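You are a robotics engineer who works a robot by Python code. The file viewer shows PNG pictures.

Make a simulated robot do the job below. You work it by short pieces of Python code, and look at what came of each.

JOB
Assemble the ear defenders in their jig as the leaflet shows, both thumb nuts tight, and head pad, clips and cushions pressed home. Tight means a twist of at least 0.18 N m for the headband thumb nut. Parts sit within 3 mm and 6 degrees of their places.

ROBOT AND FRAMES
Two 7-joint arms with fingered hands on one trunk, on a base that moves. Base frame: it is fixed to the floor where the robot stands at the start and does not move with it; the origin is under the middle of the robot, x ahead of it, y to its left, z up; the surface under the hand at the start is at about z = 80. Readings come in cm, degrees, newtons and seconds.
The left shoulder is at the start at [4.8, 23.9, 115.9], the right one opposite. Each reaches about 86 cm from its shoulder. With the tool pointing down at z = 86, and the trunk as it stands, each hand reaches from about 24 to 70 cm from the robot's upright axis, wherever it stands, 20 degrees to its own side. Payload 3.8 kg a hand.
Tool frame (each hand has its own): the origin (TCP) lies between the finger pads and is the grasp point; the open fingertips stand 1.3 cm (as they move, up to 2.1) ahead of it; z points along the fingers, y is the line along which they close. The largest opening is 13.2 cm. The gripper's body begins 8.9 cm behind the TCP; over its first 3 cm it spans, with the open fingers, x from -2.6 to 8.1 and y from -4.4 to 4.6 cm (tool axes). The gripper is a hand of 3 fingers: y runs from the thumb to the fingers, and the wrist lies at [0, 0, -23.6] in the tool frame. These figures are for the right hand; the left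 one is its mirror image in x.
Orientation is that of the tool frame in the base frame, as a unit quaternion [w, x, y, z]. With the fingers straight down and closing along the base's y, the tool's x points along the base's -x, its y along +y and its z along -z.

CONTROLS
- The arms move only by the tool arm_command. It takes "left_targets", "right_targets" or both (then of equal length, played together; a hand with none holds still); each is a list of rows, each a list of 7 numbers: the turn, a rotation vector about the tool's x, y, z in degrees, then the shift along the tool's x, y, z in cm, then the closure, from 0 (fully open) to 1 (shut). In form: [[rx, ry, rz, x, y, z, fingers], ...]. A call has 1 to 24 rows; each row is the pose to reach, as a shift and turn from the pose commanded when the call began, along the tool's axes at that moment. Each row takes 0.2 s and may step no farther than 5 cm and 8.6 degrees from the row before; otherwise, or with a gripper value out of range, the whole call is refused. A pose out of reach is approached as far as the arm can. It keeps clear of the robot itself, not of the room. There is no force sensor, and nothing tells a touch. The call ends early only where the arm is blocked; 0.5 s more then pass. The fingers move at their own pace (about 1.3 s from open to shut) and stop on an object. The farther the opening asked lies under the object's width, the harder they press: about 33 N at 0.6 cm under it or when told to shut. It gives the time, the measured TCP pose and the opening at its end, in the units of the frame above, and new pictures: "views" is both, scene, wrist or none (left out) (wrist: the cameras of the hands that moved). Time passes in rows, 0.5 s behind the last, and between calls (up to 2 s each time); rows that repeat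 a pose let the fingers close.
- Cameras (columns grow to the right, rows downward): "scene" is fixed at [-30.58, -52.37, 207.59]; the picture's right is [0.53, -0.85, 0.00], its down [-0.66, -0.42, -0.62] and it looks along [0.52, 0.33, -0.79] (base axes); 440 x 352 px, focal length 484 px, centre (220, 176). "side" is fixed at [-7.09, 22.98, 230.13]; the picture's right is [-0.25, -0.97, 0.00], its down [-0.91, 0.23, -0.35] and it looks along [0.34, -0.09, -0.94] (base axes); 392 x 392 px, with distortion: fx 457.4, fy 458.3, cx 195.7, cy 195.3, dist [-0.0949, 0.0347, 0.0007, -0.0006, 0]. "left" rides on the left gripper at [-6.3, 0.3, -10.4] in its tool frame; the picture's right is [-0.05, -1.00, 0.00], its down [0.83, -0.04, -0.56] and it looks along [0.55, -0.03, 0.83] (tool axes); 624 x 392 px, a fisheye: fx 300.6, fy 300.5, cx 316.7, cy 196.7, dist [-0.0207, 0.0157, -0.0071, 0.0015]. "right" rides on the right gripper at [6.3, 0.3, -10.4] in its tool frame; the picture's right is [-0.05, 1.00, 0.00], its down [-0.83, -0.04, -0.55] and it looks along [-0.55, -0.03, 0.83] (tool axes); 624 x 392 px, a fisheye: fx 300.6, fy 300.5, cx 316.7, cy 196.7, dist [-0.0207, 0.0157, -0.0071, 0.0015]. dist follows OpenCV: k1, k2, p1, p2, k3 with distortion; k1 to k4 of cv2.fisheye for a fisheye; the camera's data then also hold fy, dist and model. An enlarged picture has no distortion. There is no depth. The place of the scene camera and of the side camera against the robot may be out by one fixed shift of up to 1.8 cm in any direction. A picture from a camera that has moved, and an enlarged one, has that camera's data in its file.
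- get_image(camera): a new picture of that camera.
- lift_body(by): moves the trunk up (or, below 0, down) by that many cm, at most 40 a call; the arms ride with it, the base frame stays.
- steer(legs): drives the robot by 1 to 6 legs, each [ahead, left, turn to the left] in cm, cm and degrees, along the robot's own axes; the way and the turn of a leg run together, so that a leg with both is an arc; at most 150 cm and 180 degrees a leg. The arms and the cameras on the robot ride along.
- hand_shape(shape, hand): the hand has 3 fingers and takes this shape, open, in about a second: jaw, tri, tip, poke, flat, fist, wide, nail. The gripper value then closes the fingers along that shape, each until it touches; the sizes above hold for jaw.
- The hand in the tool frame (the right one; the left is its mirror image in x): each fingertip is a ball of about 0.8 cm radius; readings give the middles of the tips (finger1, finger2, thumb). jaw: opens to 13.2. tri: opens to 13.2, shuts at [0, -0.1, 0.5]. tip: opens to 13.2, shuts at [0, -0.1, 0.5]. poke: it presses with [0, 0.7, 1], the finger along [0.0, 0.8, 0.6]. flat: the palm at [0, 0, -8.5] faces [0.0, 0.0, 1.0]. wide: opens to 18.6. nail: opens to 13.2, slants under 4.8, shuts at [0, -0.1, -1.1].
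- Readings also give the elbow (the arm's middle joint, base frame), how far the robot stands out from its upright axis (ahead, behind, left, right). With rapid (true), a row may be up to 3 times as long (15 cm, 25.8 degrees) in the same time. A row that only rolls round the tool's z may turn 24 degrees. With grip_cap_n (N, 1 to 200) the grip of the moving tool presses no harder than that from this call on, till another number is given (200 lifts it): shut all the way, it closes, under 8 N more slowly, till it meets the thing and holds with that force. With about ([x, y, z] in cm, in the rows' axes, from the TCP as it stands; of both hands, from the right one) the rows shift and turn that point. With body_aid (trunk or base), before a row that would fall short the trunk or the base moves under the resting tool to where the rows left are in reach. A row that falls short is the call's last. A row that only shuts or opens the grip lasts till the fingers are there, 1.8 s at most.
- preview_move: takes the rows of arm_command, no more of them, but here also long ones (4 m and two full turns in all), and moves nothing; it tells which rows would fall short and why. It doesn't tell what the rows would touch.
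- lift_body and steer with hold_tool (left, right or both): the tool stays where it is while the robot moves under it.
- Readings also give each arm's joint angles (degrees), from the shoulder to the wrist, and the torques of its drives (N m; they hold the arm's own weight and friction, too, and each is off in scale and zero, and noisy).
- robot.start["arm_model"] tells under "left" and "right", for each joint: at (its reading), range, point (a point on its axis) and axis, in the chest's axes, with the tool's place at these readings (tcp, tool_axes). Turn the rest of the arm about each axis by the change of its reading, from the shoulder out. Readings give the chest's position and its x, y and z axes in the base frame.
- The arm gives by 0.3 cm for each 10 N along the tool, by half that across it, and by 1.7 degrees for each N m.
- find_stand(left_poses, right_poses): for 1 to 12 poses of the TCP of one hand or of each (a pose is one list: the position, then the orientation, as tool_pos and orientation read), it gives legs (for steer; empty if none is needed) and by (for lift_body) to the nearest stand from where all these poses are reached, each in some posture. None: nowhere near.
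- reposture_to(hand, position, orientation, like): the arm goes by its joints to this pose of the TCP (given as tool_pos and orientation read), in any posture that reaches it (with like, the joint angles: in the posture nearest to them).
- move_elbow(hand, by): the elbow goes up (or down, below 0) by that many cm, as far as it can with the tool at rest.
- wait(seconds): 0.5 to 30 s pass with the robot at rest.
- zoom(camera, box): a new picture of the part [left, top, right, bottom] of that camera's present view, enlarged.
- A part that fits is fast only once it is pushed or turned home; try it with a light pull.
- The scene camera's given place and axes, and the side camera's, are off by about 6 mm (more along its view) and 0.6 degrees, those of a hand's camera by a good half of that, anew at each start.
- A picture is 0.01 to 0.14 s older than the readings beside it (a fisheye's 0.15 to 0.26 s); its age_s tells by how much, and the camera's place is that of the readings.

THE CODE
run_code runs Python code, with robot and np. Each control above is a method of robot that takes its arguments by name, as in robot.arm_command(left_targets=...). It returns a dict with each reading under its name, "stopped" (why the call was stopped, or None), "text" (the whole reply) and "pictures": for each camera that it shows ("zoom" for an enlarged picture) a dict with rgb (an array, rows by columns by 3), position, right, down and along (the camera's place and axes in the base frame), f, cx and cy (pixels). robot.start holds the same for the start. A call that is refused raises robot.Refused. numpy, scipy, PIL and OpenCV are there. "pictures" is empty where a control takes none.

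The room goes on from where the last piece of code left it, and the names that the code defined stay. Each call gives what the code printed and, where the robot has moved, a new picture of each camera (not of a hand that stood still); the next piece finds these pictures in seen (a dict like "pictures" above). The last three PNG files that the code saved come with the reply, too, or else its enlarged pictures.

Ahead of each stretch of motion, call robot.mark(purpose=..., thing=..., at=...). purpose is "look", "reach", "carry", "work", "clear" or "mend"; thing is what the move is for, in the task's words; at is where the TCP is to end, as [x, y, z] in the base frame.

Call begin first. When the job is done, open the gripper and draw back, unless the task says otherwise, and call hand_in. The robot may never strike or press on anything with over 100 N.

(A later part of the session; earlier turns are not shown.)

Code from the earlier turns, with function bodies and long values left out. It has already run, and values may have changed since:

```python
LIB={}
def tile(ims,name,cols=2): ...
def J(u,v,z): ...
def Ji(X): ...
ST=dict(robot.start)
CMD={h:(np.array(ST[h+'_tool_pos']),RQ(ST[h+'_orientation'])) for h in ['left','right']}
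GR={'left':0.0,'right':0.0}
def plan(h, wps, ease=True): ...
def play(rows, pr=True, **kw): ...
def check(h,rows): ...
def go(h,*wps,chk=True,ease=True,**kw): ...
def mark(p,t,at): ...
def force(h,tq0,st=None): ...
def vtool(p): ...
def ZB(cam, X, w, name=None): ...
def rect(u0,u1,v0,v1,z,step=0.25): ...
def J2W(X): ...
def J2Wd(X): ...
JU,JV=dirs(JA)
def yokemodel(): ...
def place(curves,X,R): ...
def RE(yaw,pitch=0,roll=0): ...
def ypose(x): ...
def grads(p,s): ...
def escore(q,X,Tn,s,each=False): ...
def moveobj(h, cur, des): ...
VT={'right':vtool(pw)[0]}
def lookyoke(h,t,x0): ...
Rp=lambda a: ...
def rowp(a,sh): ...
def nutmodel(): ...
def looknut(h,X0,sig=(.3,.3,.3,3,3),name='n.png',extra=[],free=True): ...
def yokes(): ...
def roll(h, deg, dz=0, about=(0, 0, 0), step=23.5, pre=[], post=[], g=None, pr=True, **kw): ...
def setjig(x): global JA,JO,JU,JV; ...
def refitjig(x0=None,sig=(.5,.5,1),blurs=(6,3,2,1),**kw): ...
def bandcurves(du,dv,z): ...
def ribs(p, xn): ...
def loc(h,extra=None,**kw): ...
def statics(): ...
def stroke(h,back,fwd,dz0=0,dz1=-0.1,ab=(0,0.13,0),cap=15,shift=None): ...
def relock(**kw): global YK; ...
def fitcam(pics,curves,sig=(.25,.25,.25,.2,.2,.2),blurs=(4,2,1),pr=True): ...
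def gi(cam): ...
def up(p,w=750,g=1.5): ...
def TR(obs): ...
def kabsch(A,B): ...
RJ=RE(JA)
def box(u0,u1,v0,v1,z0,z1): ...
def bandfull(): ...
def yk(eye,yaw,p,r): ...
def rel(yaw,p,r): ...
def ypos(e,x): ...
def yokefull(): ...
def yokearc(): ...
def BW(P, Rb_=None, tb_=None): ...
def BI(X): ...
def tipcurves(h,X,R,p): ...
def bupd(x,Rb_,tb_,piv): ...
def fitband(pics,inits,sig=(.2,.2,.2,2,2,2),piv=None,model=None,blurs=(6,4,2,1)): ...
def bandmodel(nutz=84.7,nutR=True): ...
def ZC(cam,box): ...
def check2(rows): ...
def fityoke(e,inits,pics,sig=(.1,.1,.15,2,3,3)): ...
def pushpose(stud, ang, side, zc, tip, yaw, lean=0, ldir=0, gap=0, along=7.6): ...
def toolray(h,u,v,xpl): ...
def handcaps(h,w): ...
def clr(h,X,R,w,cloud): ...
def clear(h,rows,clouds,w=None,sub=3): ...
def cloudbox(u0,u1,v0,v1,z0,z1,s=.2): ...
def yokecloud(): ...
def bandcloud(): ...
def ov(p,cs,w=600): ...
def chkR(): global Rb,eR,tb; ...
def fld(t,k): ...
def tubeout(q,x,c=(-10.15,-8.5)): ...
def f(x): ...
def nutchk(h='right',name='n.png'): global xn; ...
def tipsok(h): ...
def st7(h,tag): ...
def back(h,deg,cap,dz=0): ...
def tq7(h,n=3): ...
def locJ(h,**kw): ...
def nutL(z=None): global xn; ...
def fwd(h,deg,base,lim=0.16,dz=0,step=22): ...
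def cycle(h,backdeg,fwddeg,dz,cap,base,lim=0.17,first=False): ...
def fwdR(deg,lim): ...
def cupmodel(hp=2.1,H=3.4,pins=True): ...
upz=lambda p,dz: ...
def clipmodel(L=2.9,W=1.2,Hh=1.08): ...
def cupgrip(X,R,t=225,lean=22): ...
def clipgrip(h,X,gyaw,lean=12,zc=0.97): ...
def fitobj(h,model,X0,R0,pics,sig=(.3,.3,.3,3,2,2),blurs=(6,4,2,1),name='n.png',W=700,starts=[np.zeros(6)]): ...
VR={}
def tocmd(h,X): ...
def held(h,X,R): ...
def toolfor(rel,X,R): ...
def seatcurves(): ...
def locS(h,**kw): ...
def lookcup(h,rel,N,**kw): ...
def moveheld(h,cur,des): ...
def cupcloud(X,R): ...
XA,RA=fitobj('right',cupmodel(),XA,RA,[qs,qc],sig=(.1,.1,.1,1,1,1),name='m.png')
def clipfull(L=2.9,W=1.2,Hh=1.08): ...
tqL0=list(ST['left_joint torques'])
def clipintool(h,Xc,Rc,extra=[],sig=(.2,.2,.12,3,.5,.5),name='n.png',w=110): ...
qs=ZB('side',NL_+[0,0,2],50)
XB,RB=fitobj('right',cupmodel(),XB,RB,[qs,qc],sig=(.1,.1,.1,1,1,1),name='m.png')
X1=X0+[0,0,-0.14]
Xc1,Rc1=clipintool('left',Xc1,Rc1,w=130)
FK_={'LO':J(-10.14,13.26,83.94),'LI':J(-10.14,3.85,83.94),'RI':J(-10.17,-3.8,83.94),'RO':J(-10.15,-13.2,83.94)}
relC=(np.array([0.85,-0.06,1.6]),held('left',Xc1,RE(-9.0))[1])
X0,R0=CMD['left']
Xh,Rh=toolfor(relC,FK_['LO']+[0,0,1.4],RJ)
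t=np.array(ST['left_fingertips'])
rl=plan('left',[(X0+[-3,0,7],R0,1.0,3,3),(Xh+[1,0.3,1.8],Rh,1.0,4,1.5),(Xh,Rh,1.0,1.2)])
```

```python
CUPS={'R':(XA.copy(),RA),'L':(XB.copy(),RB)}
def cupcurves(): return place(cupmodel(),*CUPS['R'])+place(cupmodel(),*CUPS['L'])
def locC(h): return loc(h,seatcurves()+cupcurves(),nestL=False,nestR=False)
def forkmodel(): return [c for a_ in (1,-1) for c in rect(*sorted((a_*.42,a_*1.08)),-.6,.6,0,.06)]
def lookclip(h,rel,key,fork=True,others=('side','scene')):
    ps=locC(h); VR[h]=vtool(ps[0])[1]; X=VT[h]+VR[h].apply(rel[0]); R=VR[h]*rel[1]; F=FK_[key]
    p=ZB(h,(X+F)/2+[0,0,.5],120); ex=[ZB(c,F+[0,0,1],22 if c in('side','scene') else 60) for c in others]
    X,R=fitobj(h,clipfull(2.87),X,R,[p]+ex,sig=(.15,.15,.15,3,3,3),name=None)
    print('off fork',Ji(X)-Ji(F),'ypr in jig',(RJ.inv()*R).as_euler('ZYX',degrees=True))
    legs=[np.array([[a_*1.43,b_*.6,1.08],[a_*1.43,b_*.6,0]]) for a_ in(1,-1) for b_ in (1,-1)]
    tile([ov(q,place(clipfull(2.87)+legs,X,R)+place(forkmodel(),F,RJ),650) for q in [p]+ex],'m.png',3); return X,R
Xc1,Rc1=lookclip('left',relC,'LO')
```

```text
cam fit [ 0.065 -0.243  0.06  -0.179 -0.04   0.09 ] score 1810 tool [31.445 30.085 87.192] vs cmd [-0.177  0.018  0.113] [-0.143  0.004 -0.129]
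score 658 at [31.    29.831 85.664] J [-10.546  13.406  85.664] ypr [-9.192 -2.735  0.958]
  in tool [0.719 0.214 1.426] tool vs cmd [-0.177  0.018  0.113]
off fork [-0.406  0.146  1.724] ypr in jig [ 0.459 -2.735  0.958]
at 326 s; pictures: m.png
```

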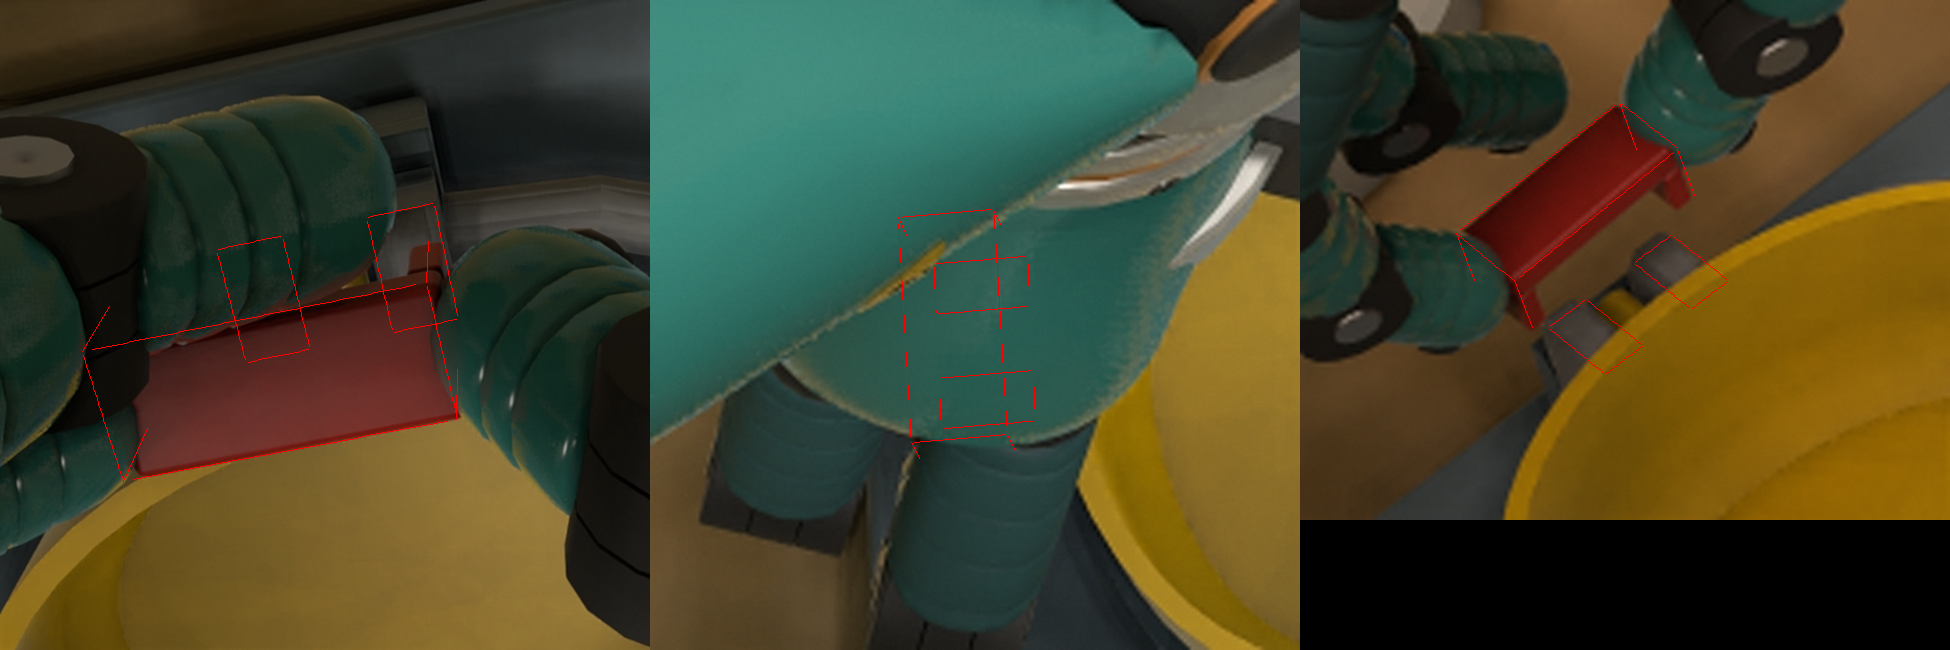

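```python
def forkmodel(): return [c for a_ in (1,-1) for c in rect(*sorted((a_*.40,a_*1.1)),-.6,.6,-0.08,.06)]
ims=[]
for key,cams in (('LO',('scene','left')),('LI',('side','scene','left')),('RI',('side','scene','left')),('RO',('side',))):
    pics=[ZB(c,FK_[key],16 if c!='left' else 60) for c in cams]
    if key=='LO': pics.append(qs)
    X,R=fitobj('right',forkmodel(),FK_[key],RJ,pics,sig=(.08,.08,.05,1,.1,.1),blurs=(4,2,1),name=None)
    ims+=[ov(q,place(forkmodel(),X,R),400) for q in pics]; print(key,Ji(X)-Ji(FK_[key]))
tile(ims,'m.png',5)
```

```text
score 387 at [31.265 29.672 84.09 ] J [-10.259  13.294  84.09 ] ypr [-10.971  -0.035  -0.026]
LO [-0.119  0.034  0.15 ]
score 679 at [29.783 20.362 84.103] J [-10.159   3.868  84.103] ypr [-9.124  0.008 -0.032]
LI [-0.019  0.018  0.163]
score 537 at [28.446 12.864 84.114] J [-10.219  -3.748  84.114] ypr [-9.08  0.   -0.01]
RI [-0.049  0.052  0.174]
score 291 at [26.848  3.548 83.934] J [-10.233 -13.2    83.934] ypr [-9.222  0.011  0.005]
RO [-0.083  0.    -0.006]
at 326 s; pictures: m.png
```

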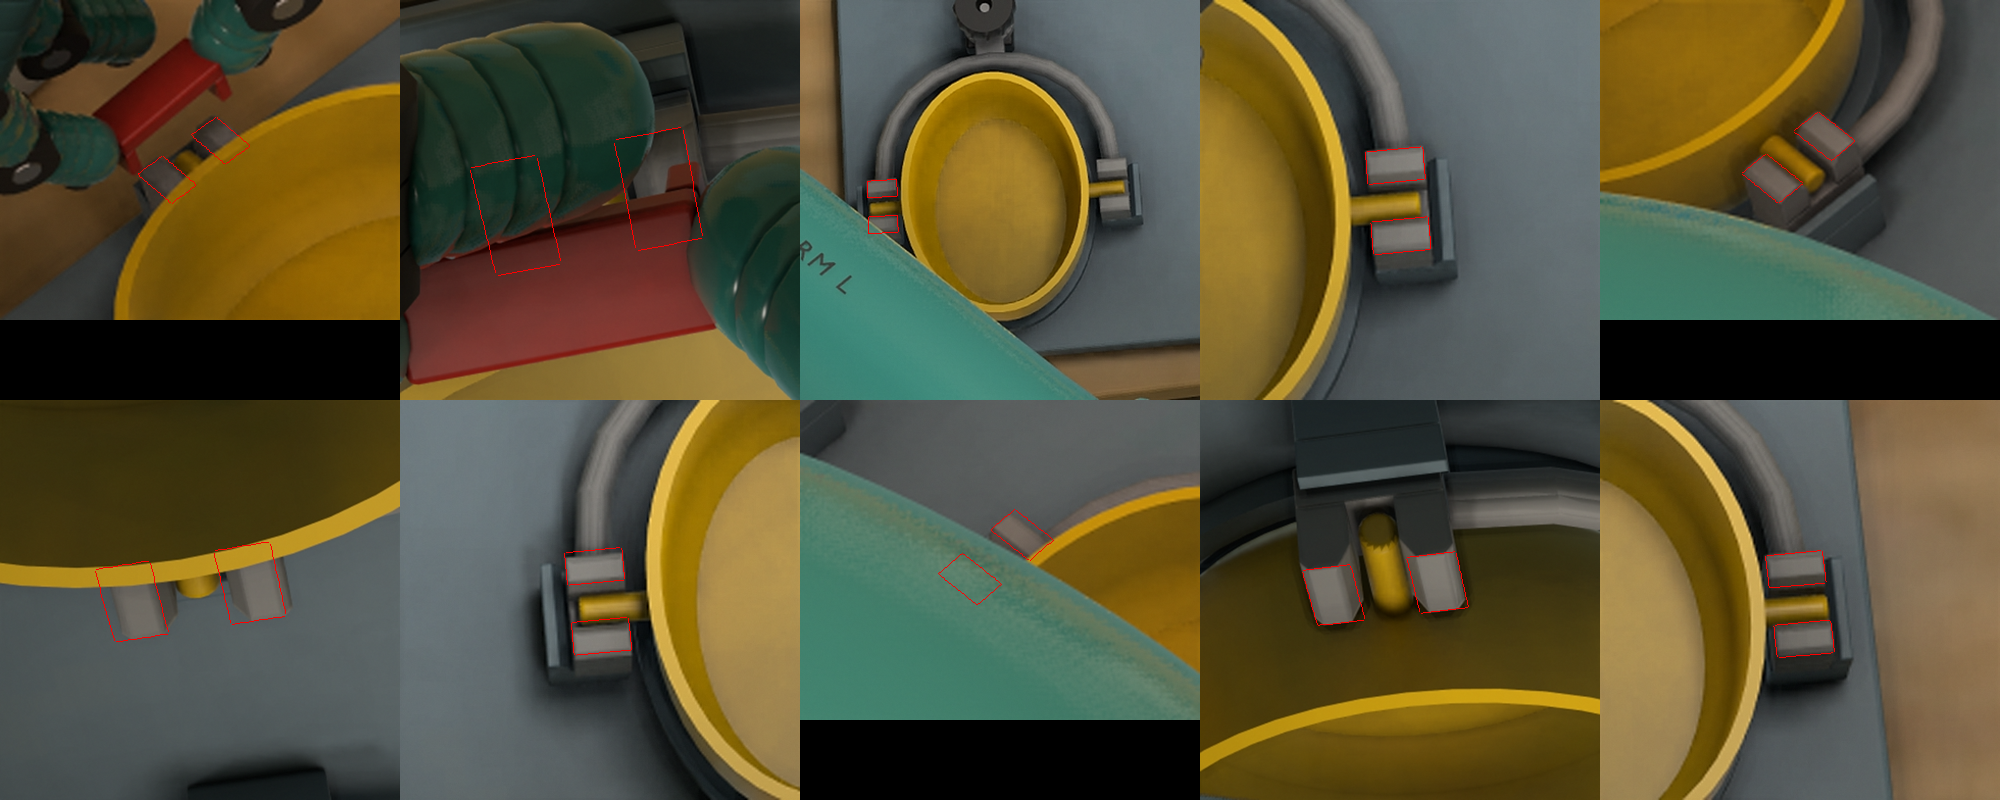

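```python
import inspect
print(LIB.keys())
a=robot.get_image(camera='scene')['pictures']['scene']; b=robot.get_image(camera='side')['pictures']['side']
tile([up(a,800),up(b,700)],'m.png',2)
```

```text
dict_keys(['side_pins', 'scene_pins', 'right_pins', 'left_pins', 'side_g1', 'scene_g1', 'right_g1', 'left_g1', 'side_g2', 'scene_g2', 'right_g2', 'left_g2', 'side_n1', 'scene_n1', 'right_n1', 'side_n2', 'scene_n2', 'right_n2', 'side_o1', 'scene_o1', 'right_o1', 'side_hb', 'right_hb', 'side_pad', 'scene_pad', 'right_pad', 'left_pad', 'side_nestL', 'scene_nestL', 'right_nestL', 'left_nestL', 'side_nestR', 'scene_nestR', 'right_nestR', 'left_nestR', 'side_yokeA', 'scene_yokeA', 'right_yokeA', 'side_yokeB', 'scene_yokeB', 'right_yokeB', 'side_cupA', 'scene_cupA', 'right_cupA', 'side_cupB', 'scene_cupB', 'right_cupB', 'side_disc', 'scene_disc', 'right_disc', 'side_foamA', 'scene_foamA', 'left_foamA', 'side_cushA', 'right_cushA', 'scene_cushA', 'l1_wide', 'left_v1', 'left_v2', 'left_v3', 'left_v4', 'l1_tips', 'l2', 'l2w', 'r2', 's2', 'left_v5', 'left_v6', 'left_v7', 'l3w', 'r3', 's3', 'c3', 'side_h3L', 'scene_h3L', 'right_h3L', 'side_h3R', 'scene_h3R', 'right_h3R', 'l3z', 'side_h4L', 'scene_h4L', 'right_h4L', 'side_h4R', 'scene_h4R', 'right_h4R', 'l5', 'l5b', 'l6', 'l7', 'side_p8', 'scene_p8', 'right_p8', 'left_p8', 'side_h5L', 'scene_h5L', 'right_h5L', 'side_h5R', 'scene_h5R', 'right_h5R', 'l8b', 'side_p9', 'scene_p9', 'right_p9', 'left_p9', 'side_h6L', 'side_h6R', 'side_p10', 'scene_p10', 'right_p10', 'left_p10', 'sc_a', 'l_a', 'sc_b', 'l_b', 'right_v8', 'right_v9', 'right_v10', 'left_v11', 'left_v12', 'side_v13', 'side_y2A', 'scene_y2A', 'right_y2A', 'side_y2B', 'scene_y2B', 'right_y2B', 'r_tube', 's_tube', 'l_tube', 'r_yB', 'r_yB2', 'r_yB3', 'r_hold', 'l_yA', 'r_look', 's_look',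 'left_v14', 'left_v15', 'right_v16', 'right_v17', 'l_n2', 'l_yA2', 'r_hold2', 'sc_hold', 's_hold', 'scene_v18', 'l_yA3', 'r_hold3', 'r_hold4', 'r_b1', 'r_b1w', 'r_b1l', 'l_c1', 'l_c2', 'l_c3', 'l_sL', 'l_sR', 's_sL', 'c_sL', 'r_b2', 'r_b2w', 'r_b2l', 'r_b2z', 'l_A4', 'l_A5', 'l_A5b', 'l_A5c', 'l_A6', 'l_d1', 'l_d2', 'l_d3', 's_d', 'r_e1', 'r_e2', 'r_e3', 'side_stL', 'scene_stL', 'left_stL', 'right_stL', 'side_stR', 'scene_stR', 'right_stR', 'l_nut', 'r_f1', 'r_f2', 'r_f3', 's_g1', 'c_g1', 'r_g1', 'l_g1', 'm1', 'm2', 'm3', 'm4', 'm5', 'cA_sc', 'cA_si', 'cB_sc', 'cB_si', 'clip1', 'clip2', 'clip3', 'clip4'])
at 326 s; pictures: m.png
```

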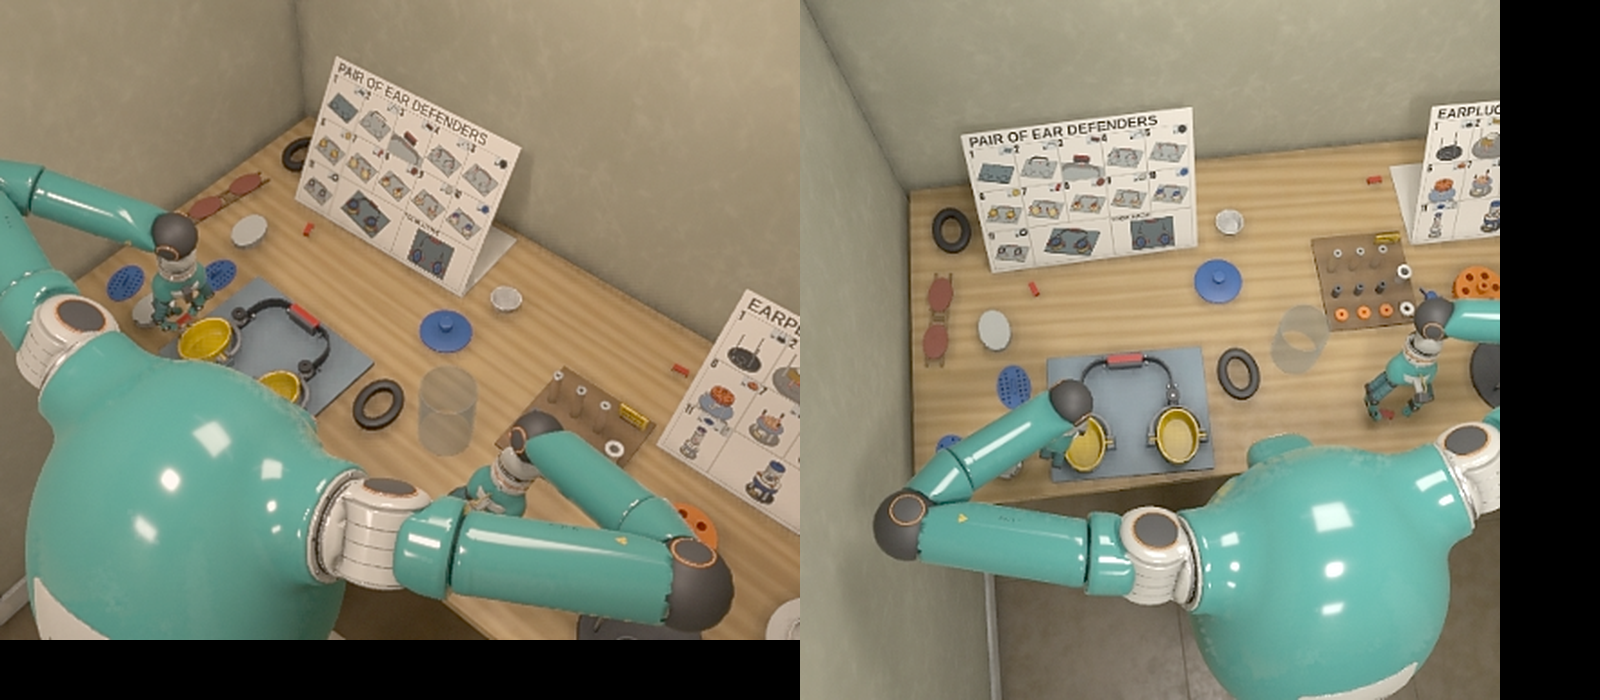

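```python
a=ZC('side',[128,105,152,129]); b=ZC('side',[130,125,175,150]); c=ZC('scene',[182,78,212,104]); d=ZC('side',[182,118,222,145])
tile([up(x,750,1.1) for x in (a,b,c,d)],'n.png',2)
for k,(u,v) in dict(LO=(-10.22,13.28),LI=(-10.16,3.87),RI=(-10.22,-3.75),RO=(-10.18,-13.18)).items(): FK_[k]=J(u,v,84.07)
print(Ji(Xc1),VT['left'],CMD['left'][0])
relC=held('left',Xc1,Rc1); print(relC[0])
Xc1,Rc1=lookclip('left',relC,'LO',others=('scene',))
```

```text
[-10.546  13.406  85.664] [31.445 30.085 87.192] [31.622 30.068 87.079]
[0.719 0.214 1.426]
cam fit [ 0.044 -0.24   0.08  -0.185  0.012  0.082] score 1794 tool [31.431 30.079 87.176] vs cmd [-0.191  0.012  0.097] [-0.165 -0.036 -0.102]
score 617 at [30.995 29.843 85.666] J [-10.553  13.418  85.666] ypr [-9.019 -2.621  1.736]
  in tool [0.694 0.217 1.413] tool vs cmd [-0.191  0.012  0.097]
off fork [-0.333  0.138  1.596] ypr in jig [ 0.632 -2.621  1.736]
at 326 s; pictures: n.png, m.png
```

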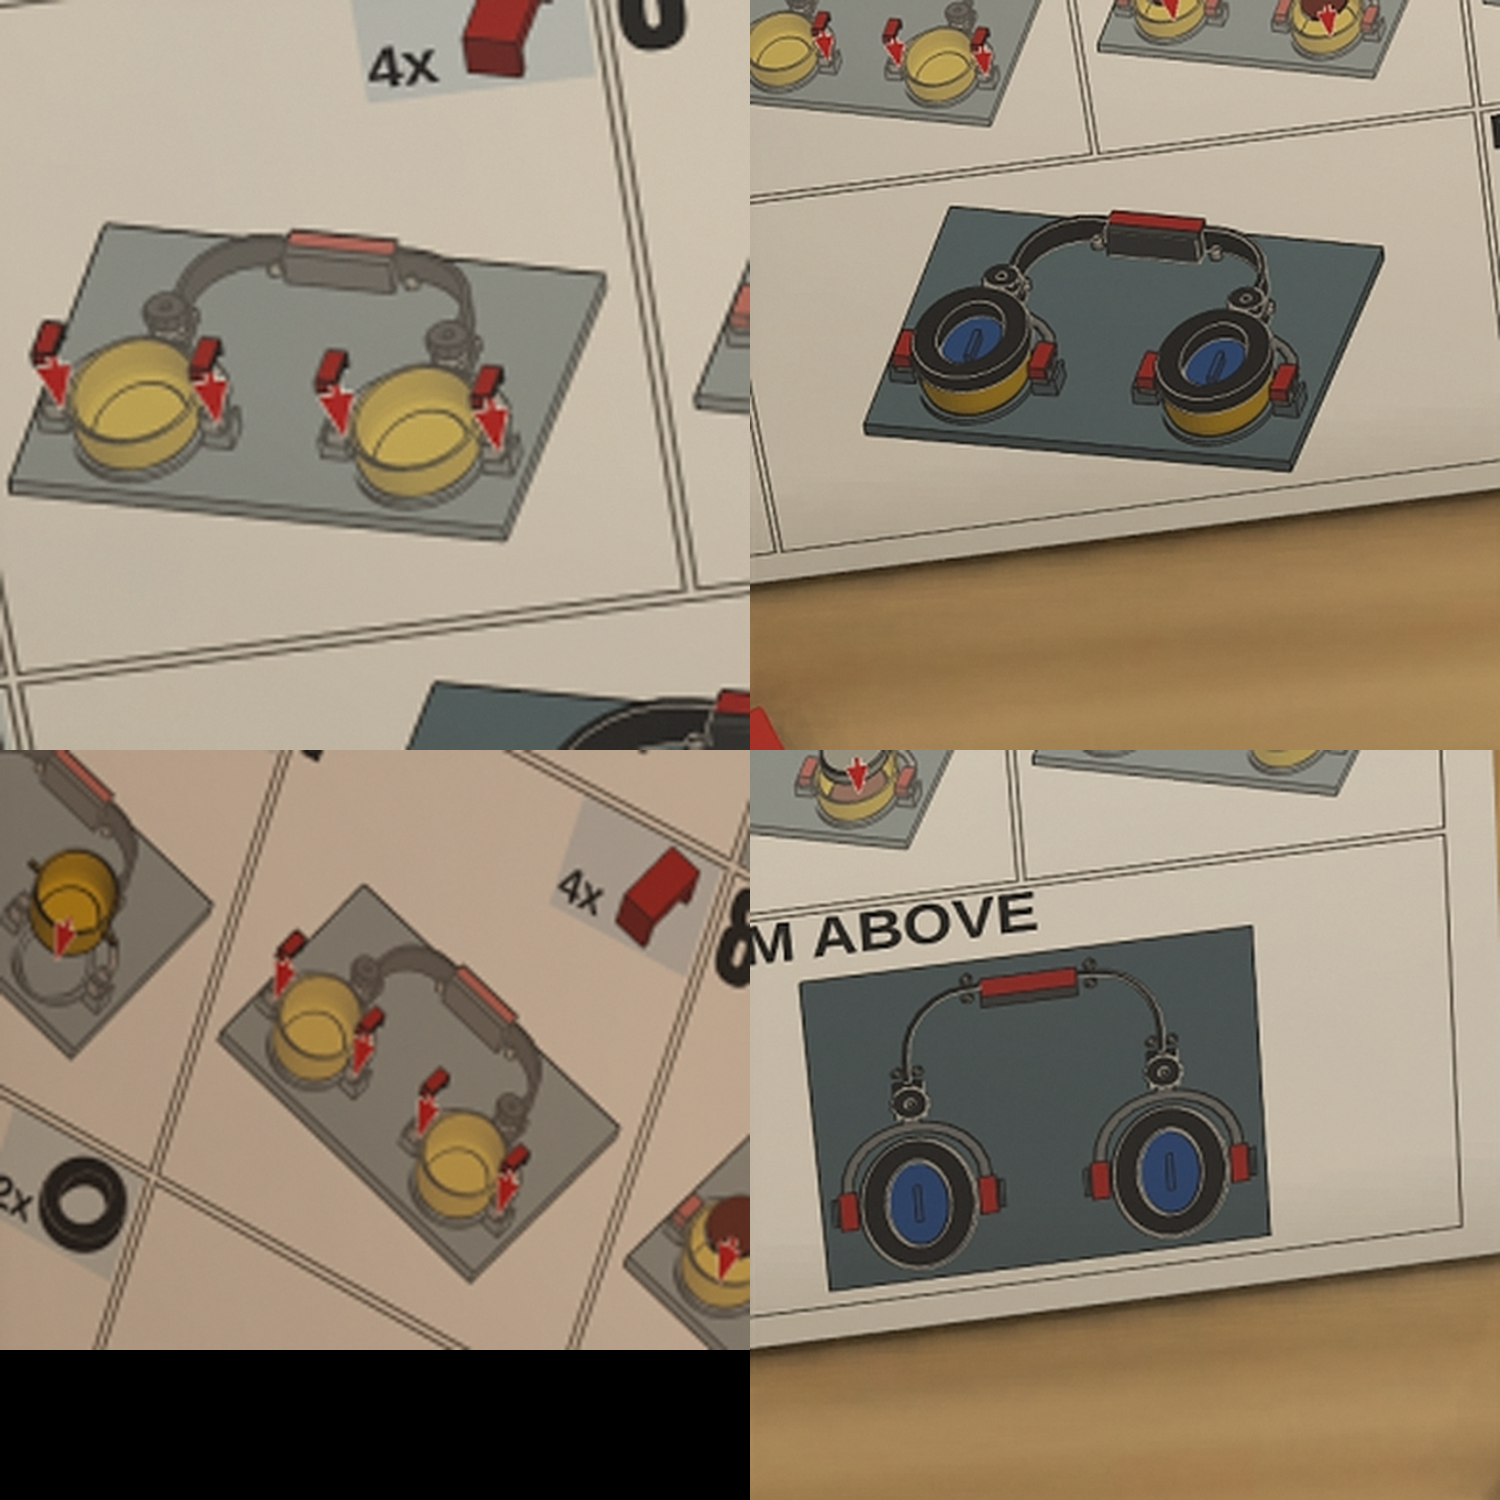

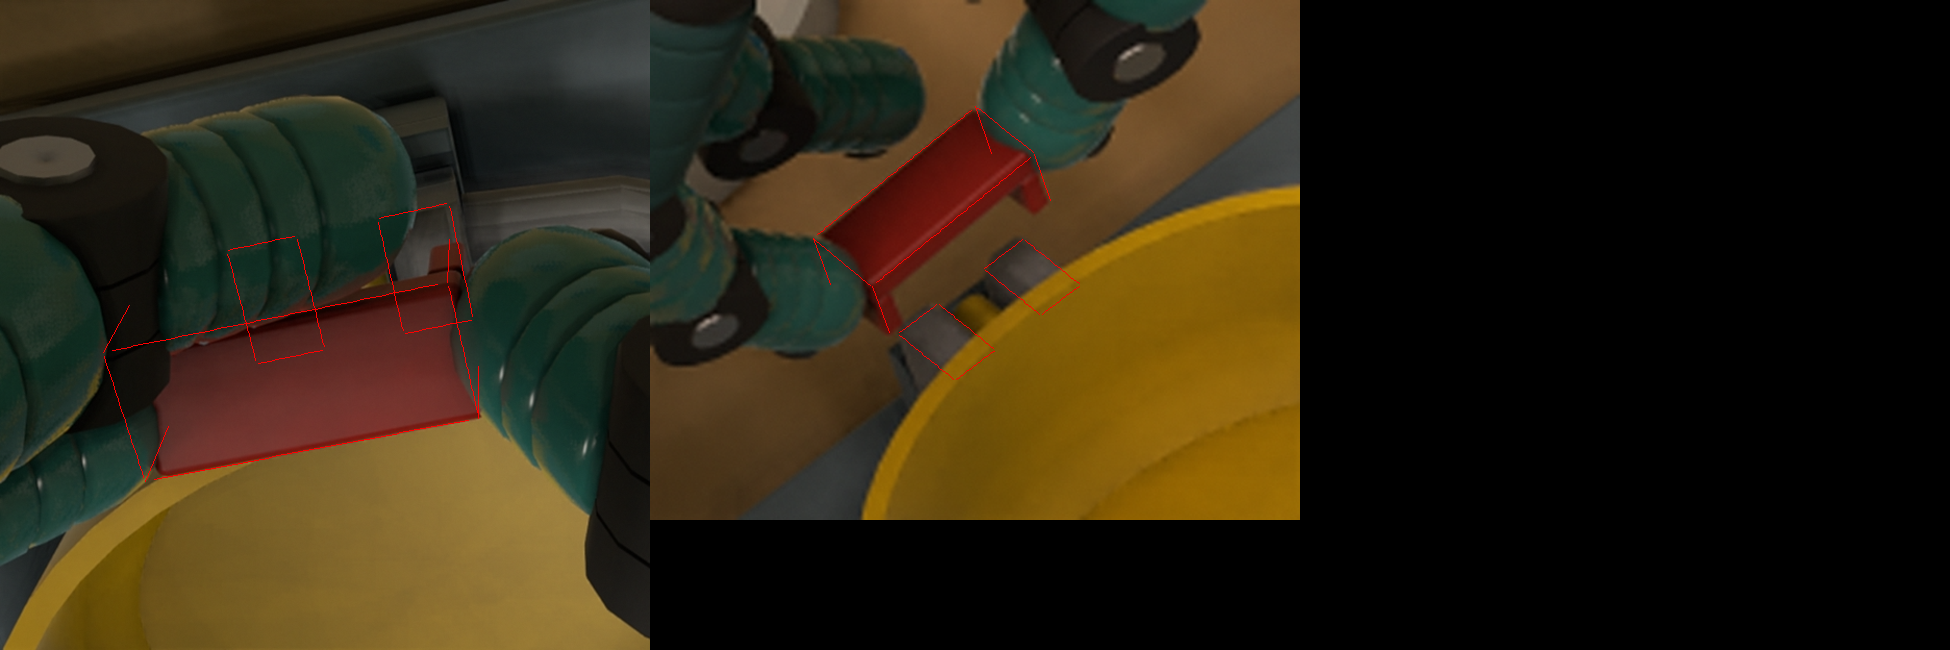

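```python
h='left'; des=(FK_['LO']+0.03*JV+np.array([0,0,0.25]),RJ*RE(0.5,-0.7,1.0))
Xn,Rn=moveheld(h,(Xc1,Rc1),des); print(Xn-CMD[h][0])
mark('carry','clip 1 onto the left outer fork',Xn-[0,0,0.8])
tq0=ST['left_joint torques']; relC=held(h,Xc1,Rc1)
r=go(h,(Xn+[0,0,0.7],Rn,None,0.7,0.2),(Xn,None,None,0.35,0),ease=False); print(force(h,tq0))
```

```text
[ 0.364 -0.153 -1.364]
4 rows; every row is in reach
t=327.4 left at [31.89 29.85 85.69] d=[-0.096 -0.065 -0.025] dR=[-0.139  0.004  0.276] w=1.46 elbow=[17.1, 48.81, 119.92] v=29.8
   q=[74.4, 92.2, -76.8, 136.8, -104.7, 79.6, 39.8] tq=[6.91, 6.06, 4.88, 0.24, -0.13, 0.09, -0.1]
   tips=[[-1.18, 0.15, 0.3], [1.19, 2.15, 0.59], [0.02, -1.84, 0.36]]
[-0.516  0.44   1.154 -0.175 -0.043 -0.052]
at 327 s; pictures: scene, left, side
```

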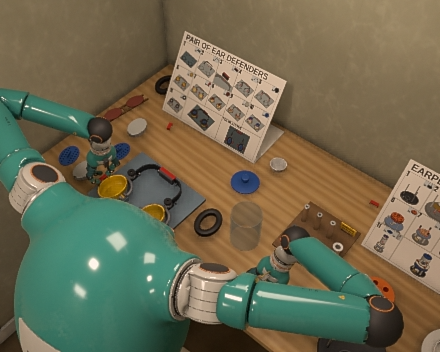

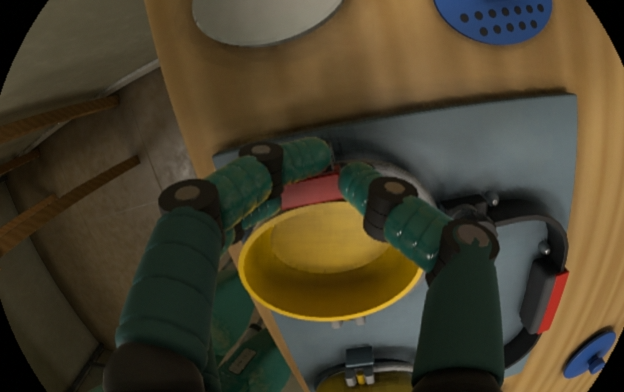

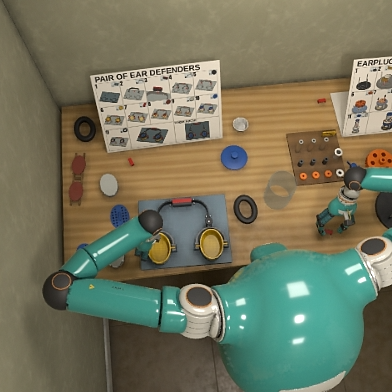

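```python
Xc1,Rc1=lookclip('left',relC,'LO',others=('scene','side'))
```

```text
cam fit [-0.024 -0.028  0.185 -0.077  0.385 -0.01 ] score 1591 tool [31.824 29.703 85.609] vs cmd [-0.161 -0.212 -0.106] [-0.418 -0.396  0.29 ]
score 568 at [31.403 29.614 84.448] J [-10.113  13.261  84.448] ypr [-9.01  -0.926  3.585]
  in tool [0.464 0.26  1.119] tool vs cmd [-0.161 -0.212 -0.106]
off fork [ 0.107 -0.019  0.378] ypr in jig [ 0.641 -0.926  3.585]
at 327 s; pictures: m.png
```

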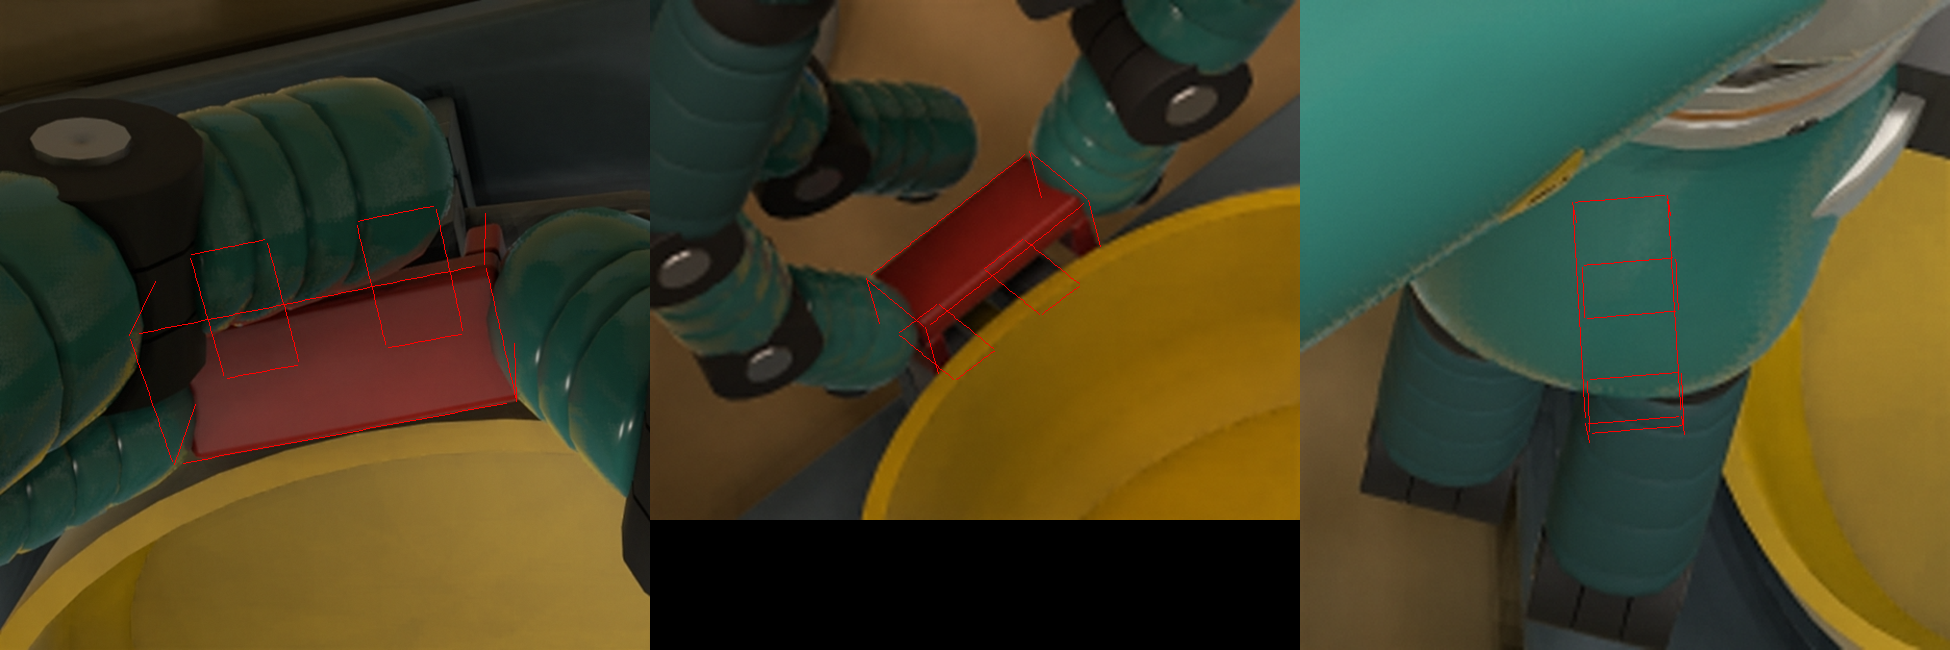

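```python
Xc1,Rc1=lookclip('left',relC,'LO',others=('scene','right'))
Xc1,Rc1=lookclip('left',relC,'LO',others=('scene',))
a=ZB('scene',FK_['LO']+[0,0,.6],14); b=ZB('right',FK_['LO']+[0,0,.6],50); tile([up(a,800),up(b,800)],'n.png',2)
```

```text
cam fit [-0.043 -0.004  0.175 -0.01   0.408  0.024] score 1617 tool [31.811 29.704 85.624] vs cmd [-0.175 -0.211 -0.091] [-0.371 -0.454  0.264]
score 543 at [31.373 29.614 84.457] J [-10.142  13.255  84.457] ypr [-9.329 -0.485  3.107]
  in tool [0.474 0.274 1.122] tool vs cmd [-0.175 -0.211 -0.091]
off fork [ 0.078 -0.025  0.387] ypr in jig [ 0.322 -0.485  3.107]
cam fit [-0.024 -0.015  0.182 -0.032  0.386 -0.008] score 1607 tool [31.824 29.702 85.614] vs cmd [-0.162 -0.213 -0.101] [-0.376 -0.415  0.286]
score 536 at [31.362 29.529 84.5  ] J [-10.139  13.17   84.5  ] ypr [-7.214  0.7   -1.046]
  in tool [0.548 0.265 1.056] tool vs cmd [-0.162 -0.213 -0.101]
off fork [ 0.081 -0.11   0.43 ] ypr in jig [ 2.437  0.7   -1.046]
at 327 s; pictures: m.png, n.png
```

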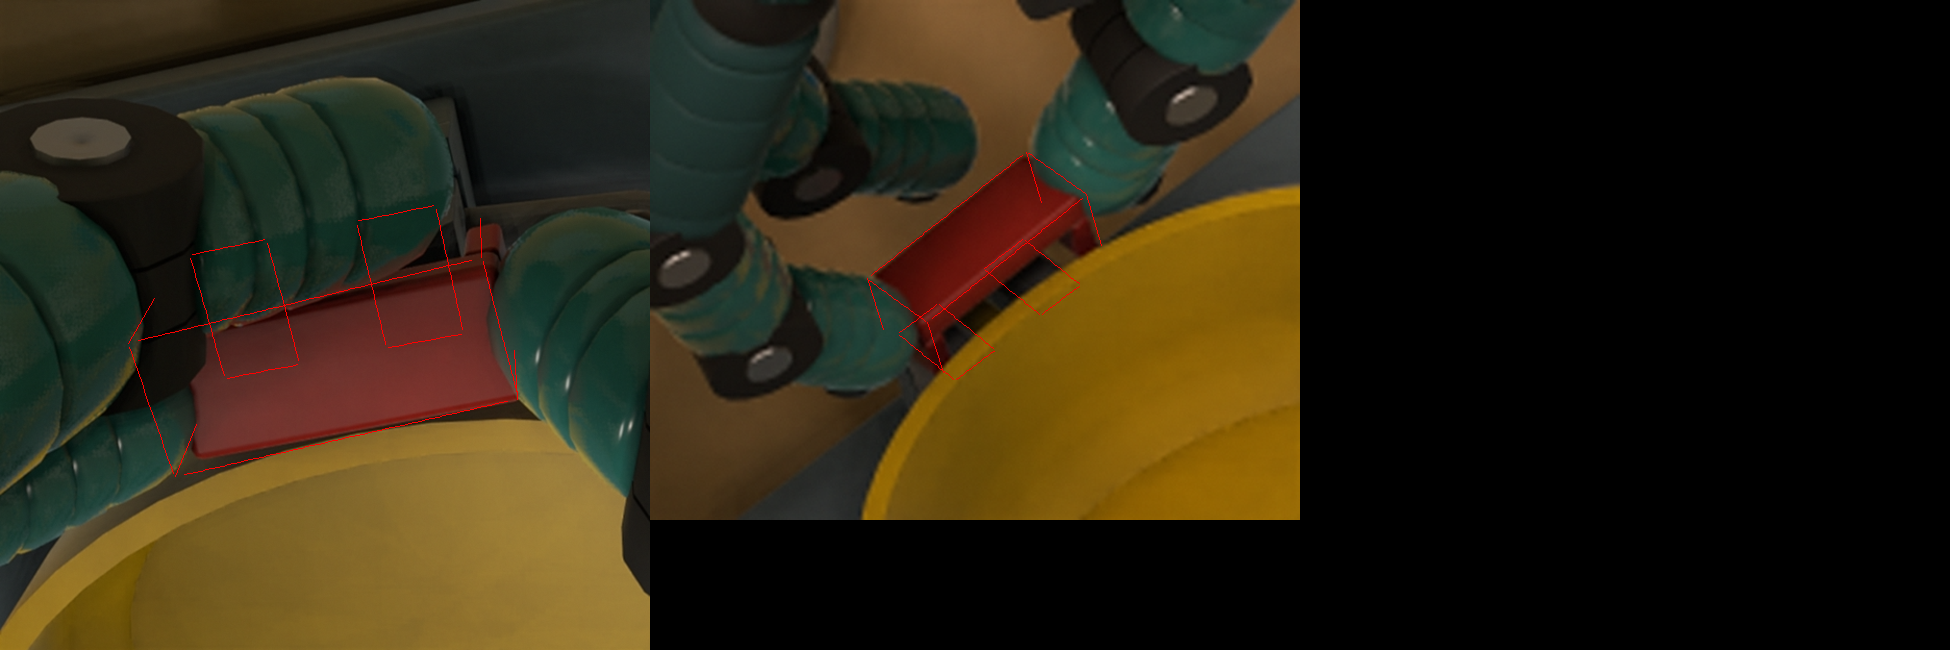

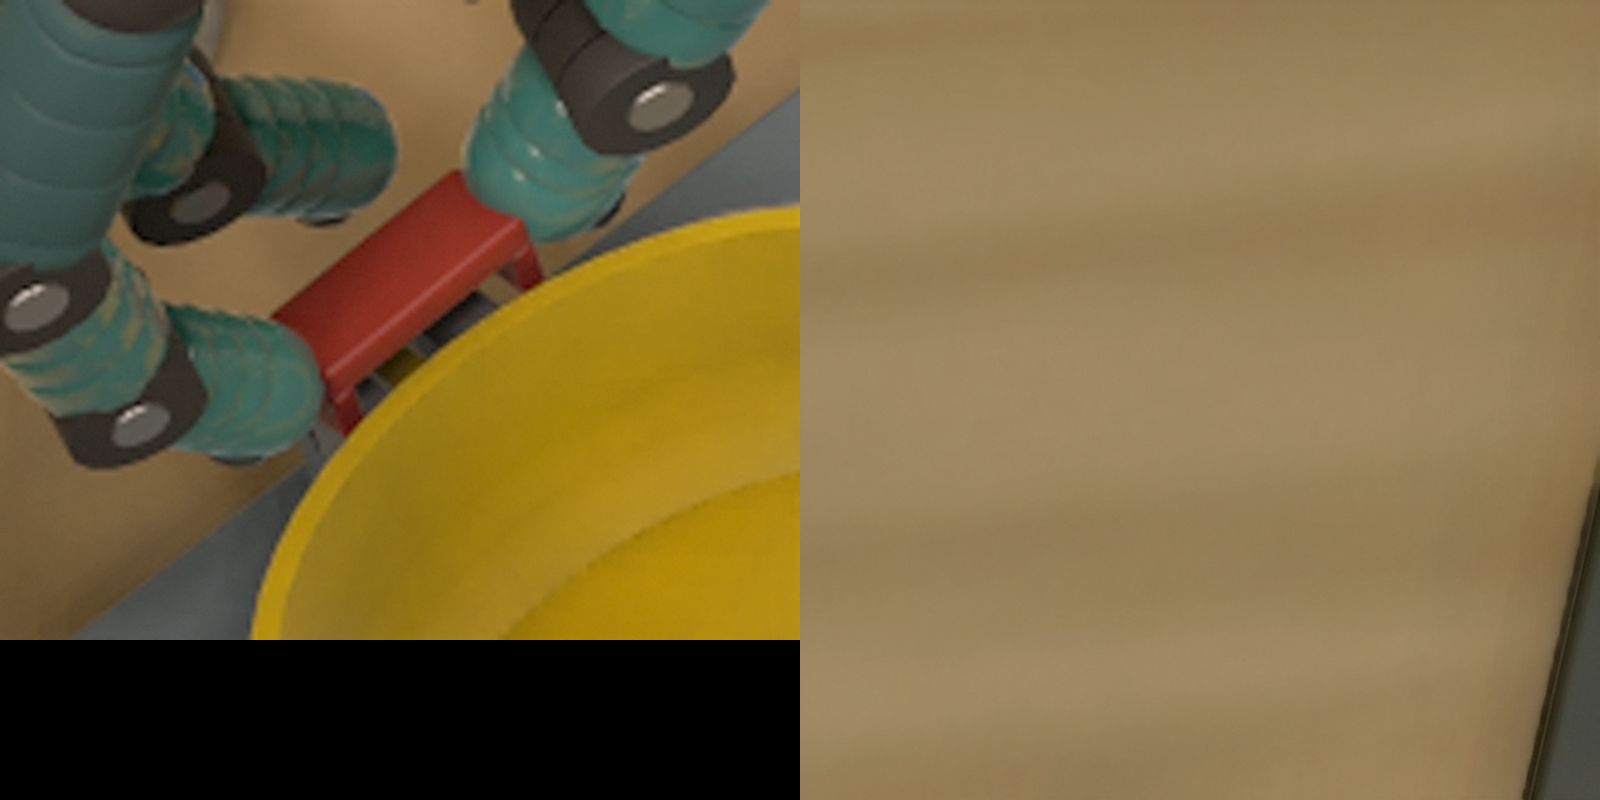

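```python
h='left'; Xn=CMD[h][0]-0.05*JU+0.04*JV+np.array([0,0,-0.8])
tq0=ST['left_joint torques']
r=go(h,(Xn,None,None,0.25,0),ease=False); print(force(h,tq0))
```

```text
4 rows; every row is in reach
t=328.5 left at [31.96 29.9  85.12] d=[ 0.017 -0.063  0.205] dR=[-0.139  0.004  0.276] w=1.46 elbow=[17.17, 49.22, 119.33] v=30.2
   q=[73.5, 91.6, -77.2, 136.4, -105.9, 79.1, 39.9] tq=[7.3, 6.35, 5.16, 0.32, -0.18, 0.03, -0.08]
   tips=[[-1.18, 0.15, 0.3], [1.17, 2.12, 0.51], [-0.04, -1.93, 0.43]]
[-0.167  0.115 -1.09   0.045  0.031 -0.015]
at 329 s; pictures: scene, left, side
```

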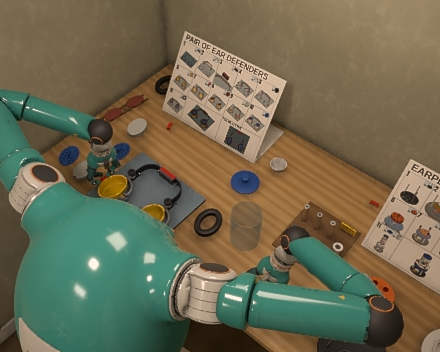

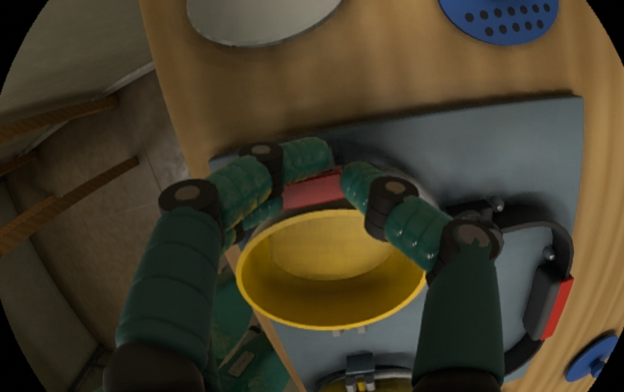

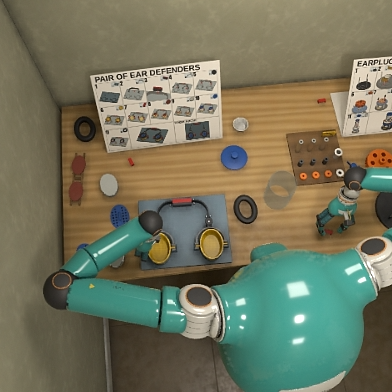

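```python
Xc1,Rc1=lookclip('left',relC,'LO',others=('scene',))
a=ZB('scene',FK_['LO']+[0,0,.6],14); b=ZB('left',FK_['LO']+[0,0,.3],110); tile([up(a,800),up(b,800)],'n.png',2)
```

```text
cam fit [-0.239  0.037 -0.121  0.022  0.09  -0.117] score 1433 tool [31.769 29.985 85.156] vs cmd [-0.174  0.022  0.241] [-0.144 -0.077  0.346]
score 608 at [31.417 29.742 83.578] J [-10.121  13.389  83.578] ypr [-7.91   3.836  5.335]
  in tool [0.647 0.092 1.499] tool vs cmd [-0.174  0.022  0.241]
off fork [ 0.099  0.109 -0.492] ypr in jig [1.741 3.836 5.335]
at 329 s; pictures: m.png, n.png
```

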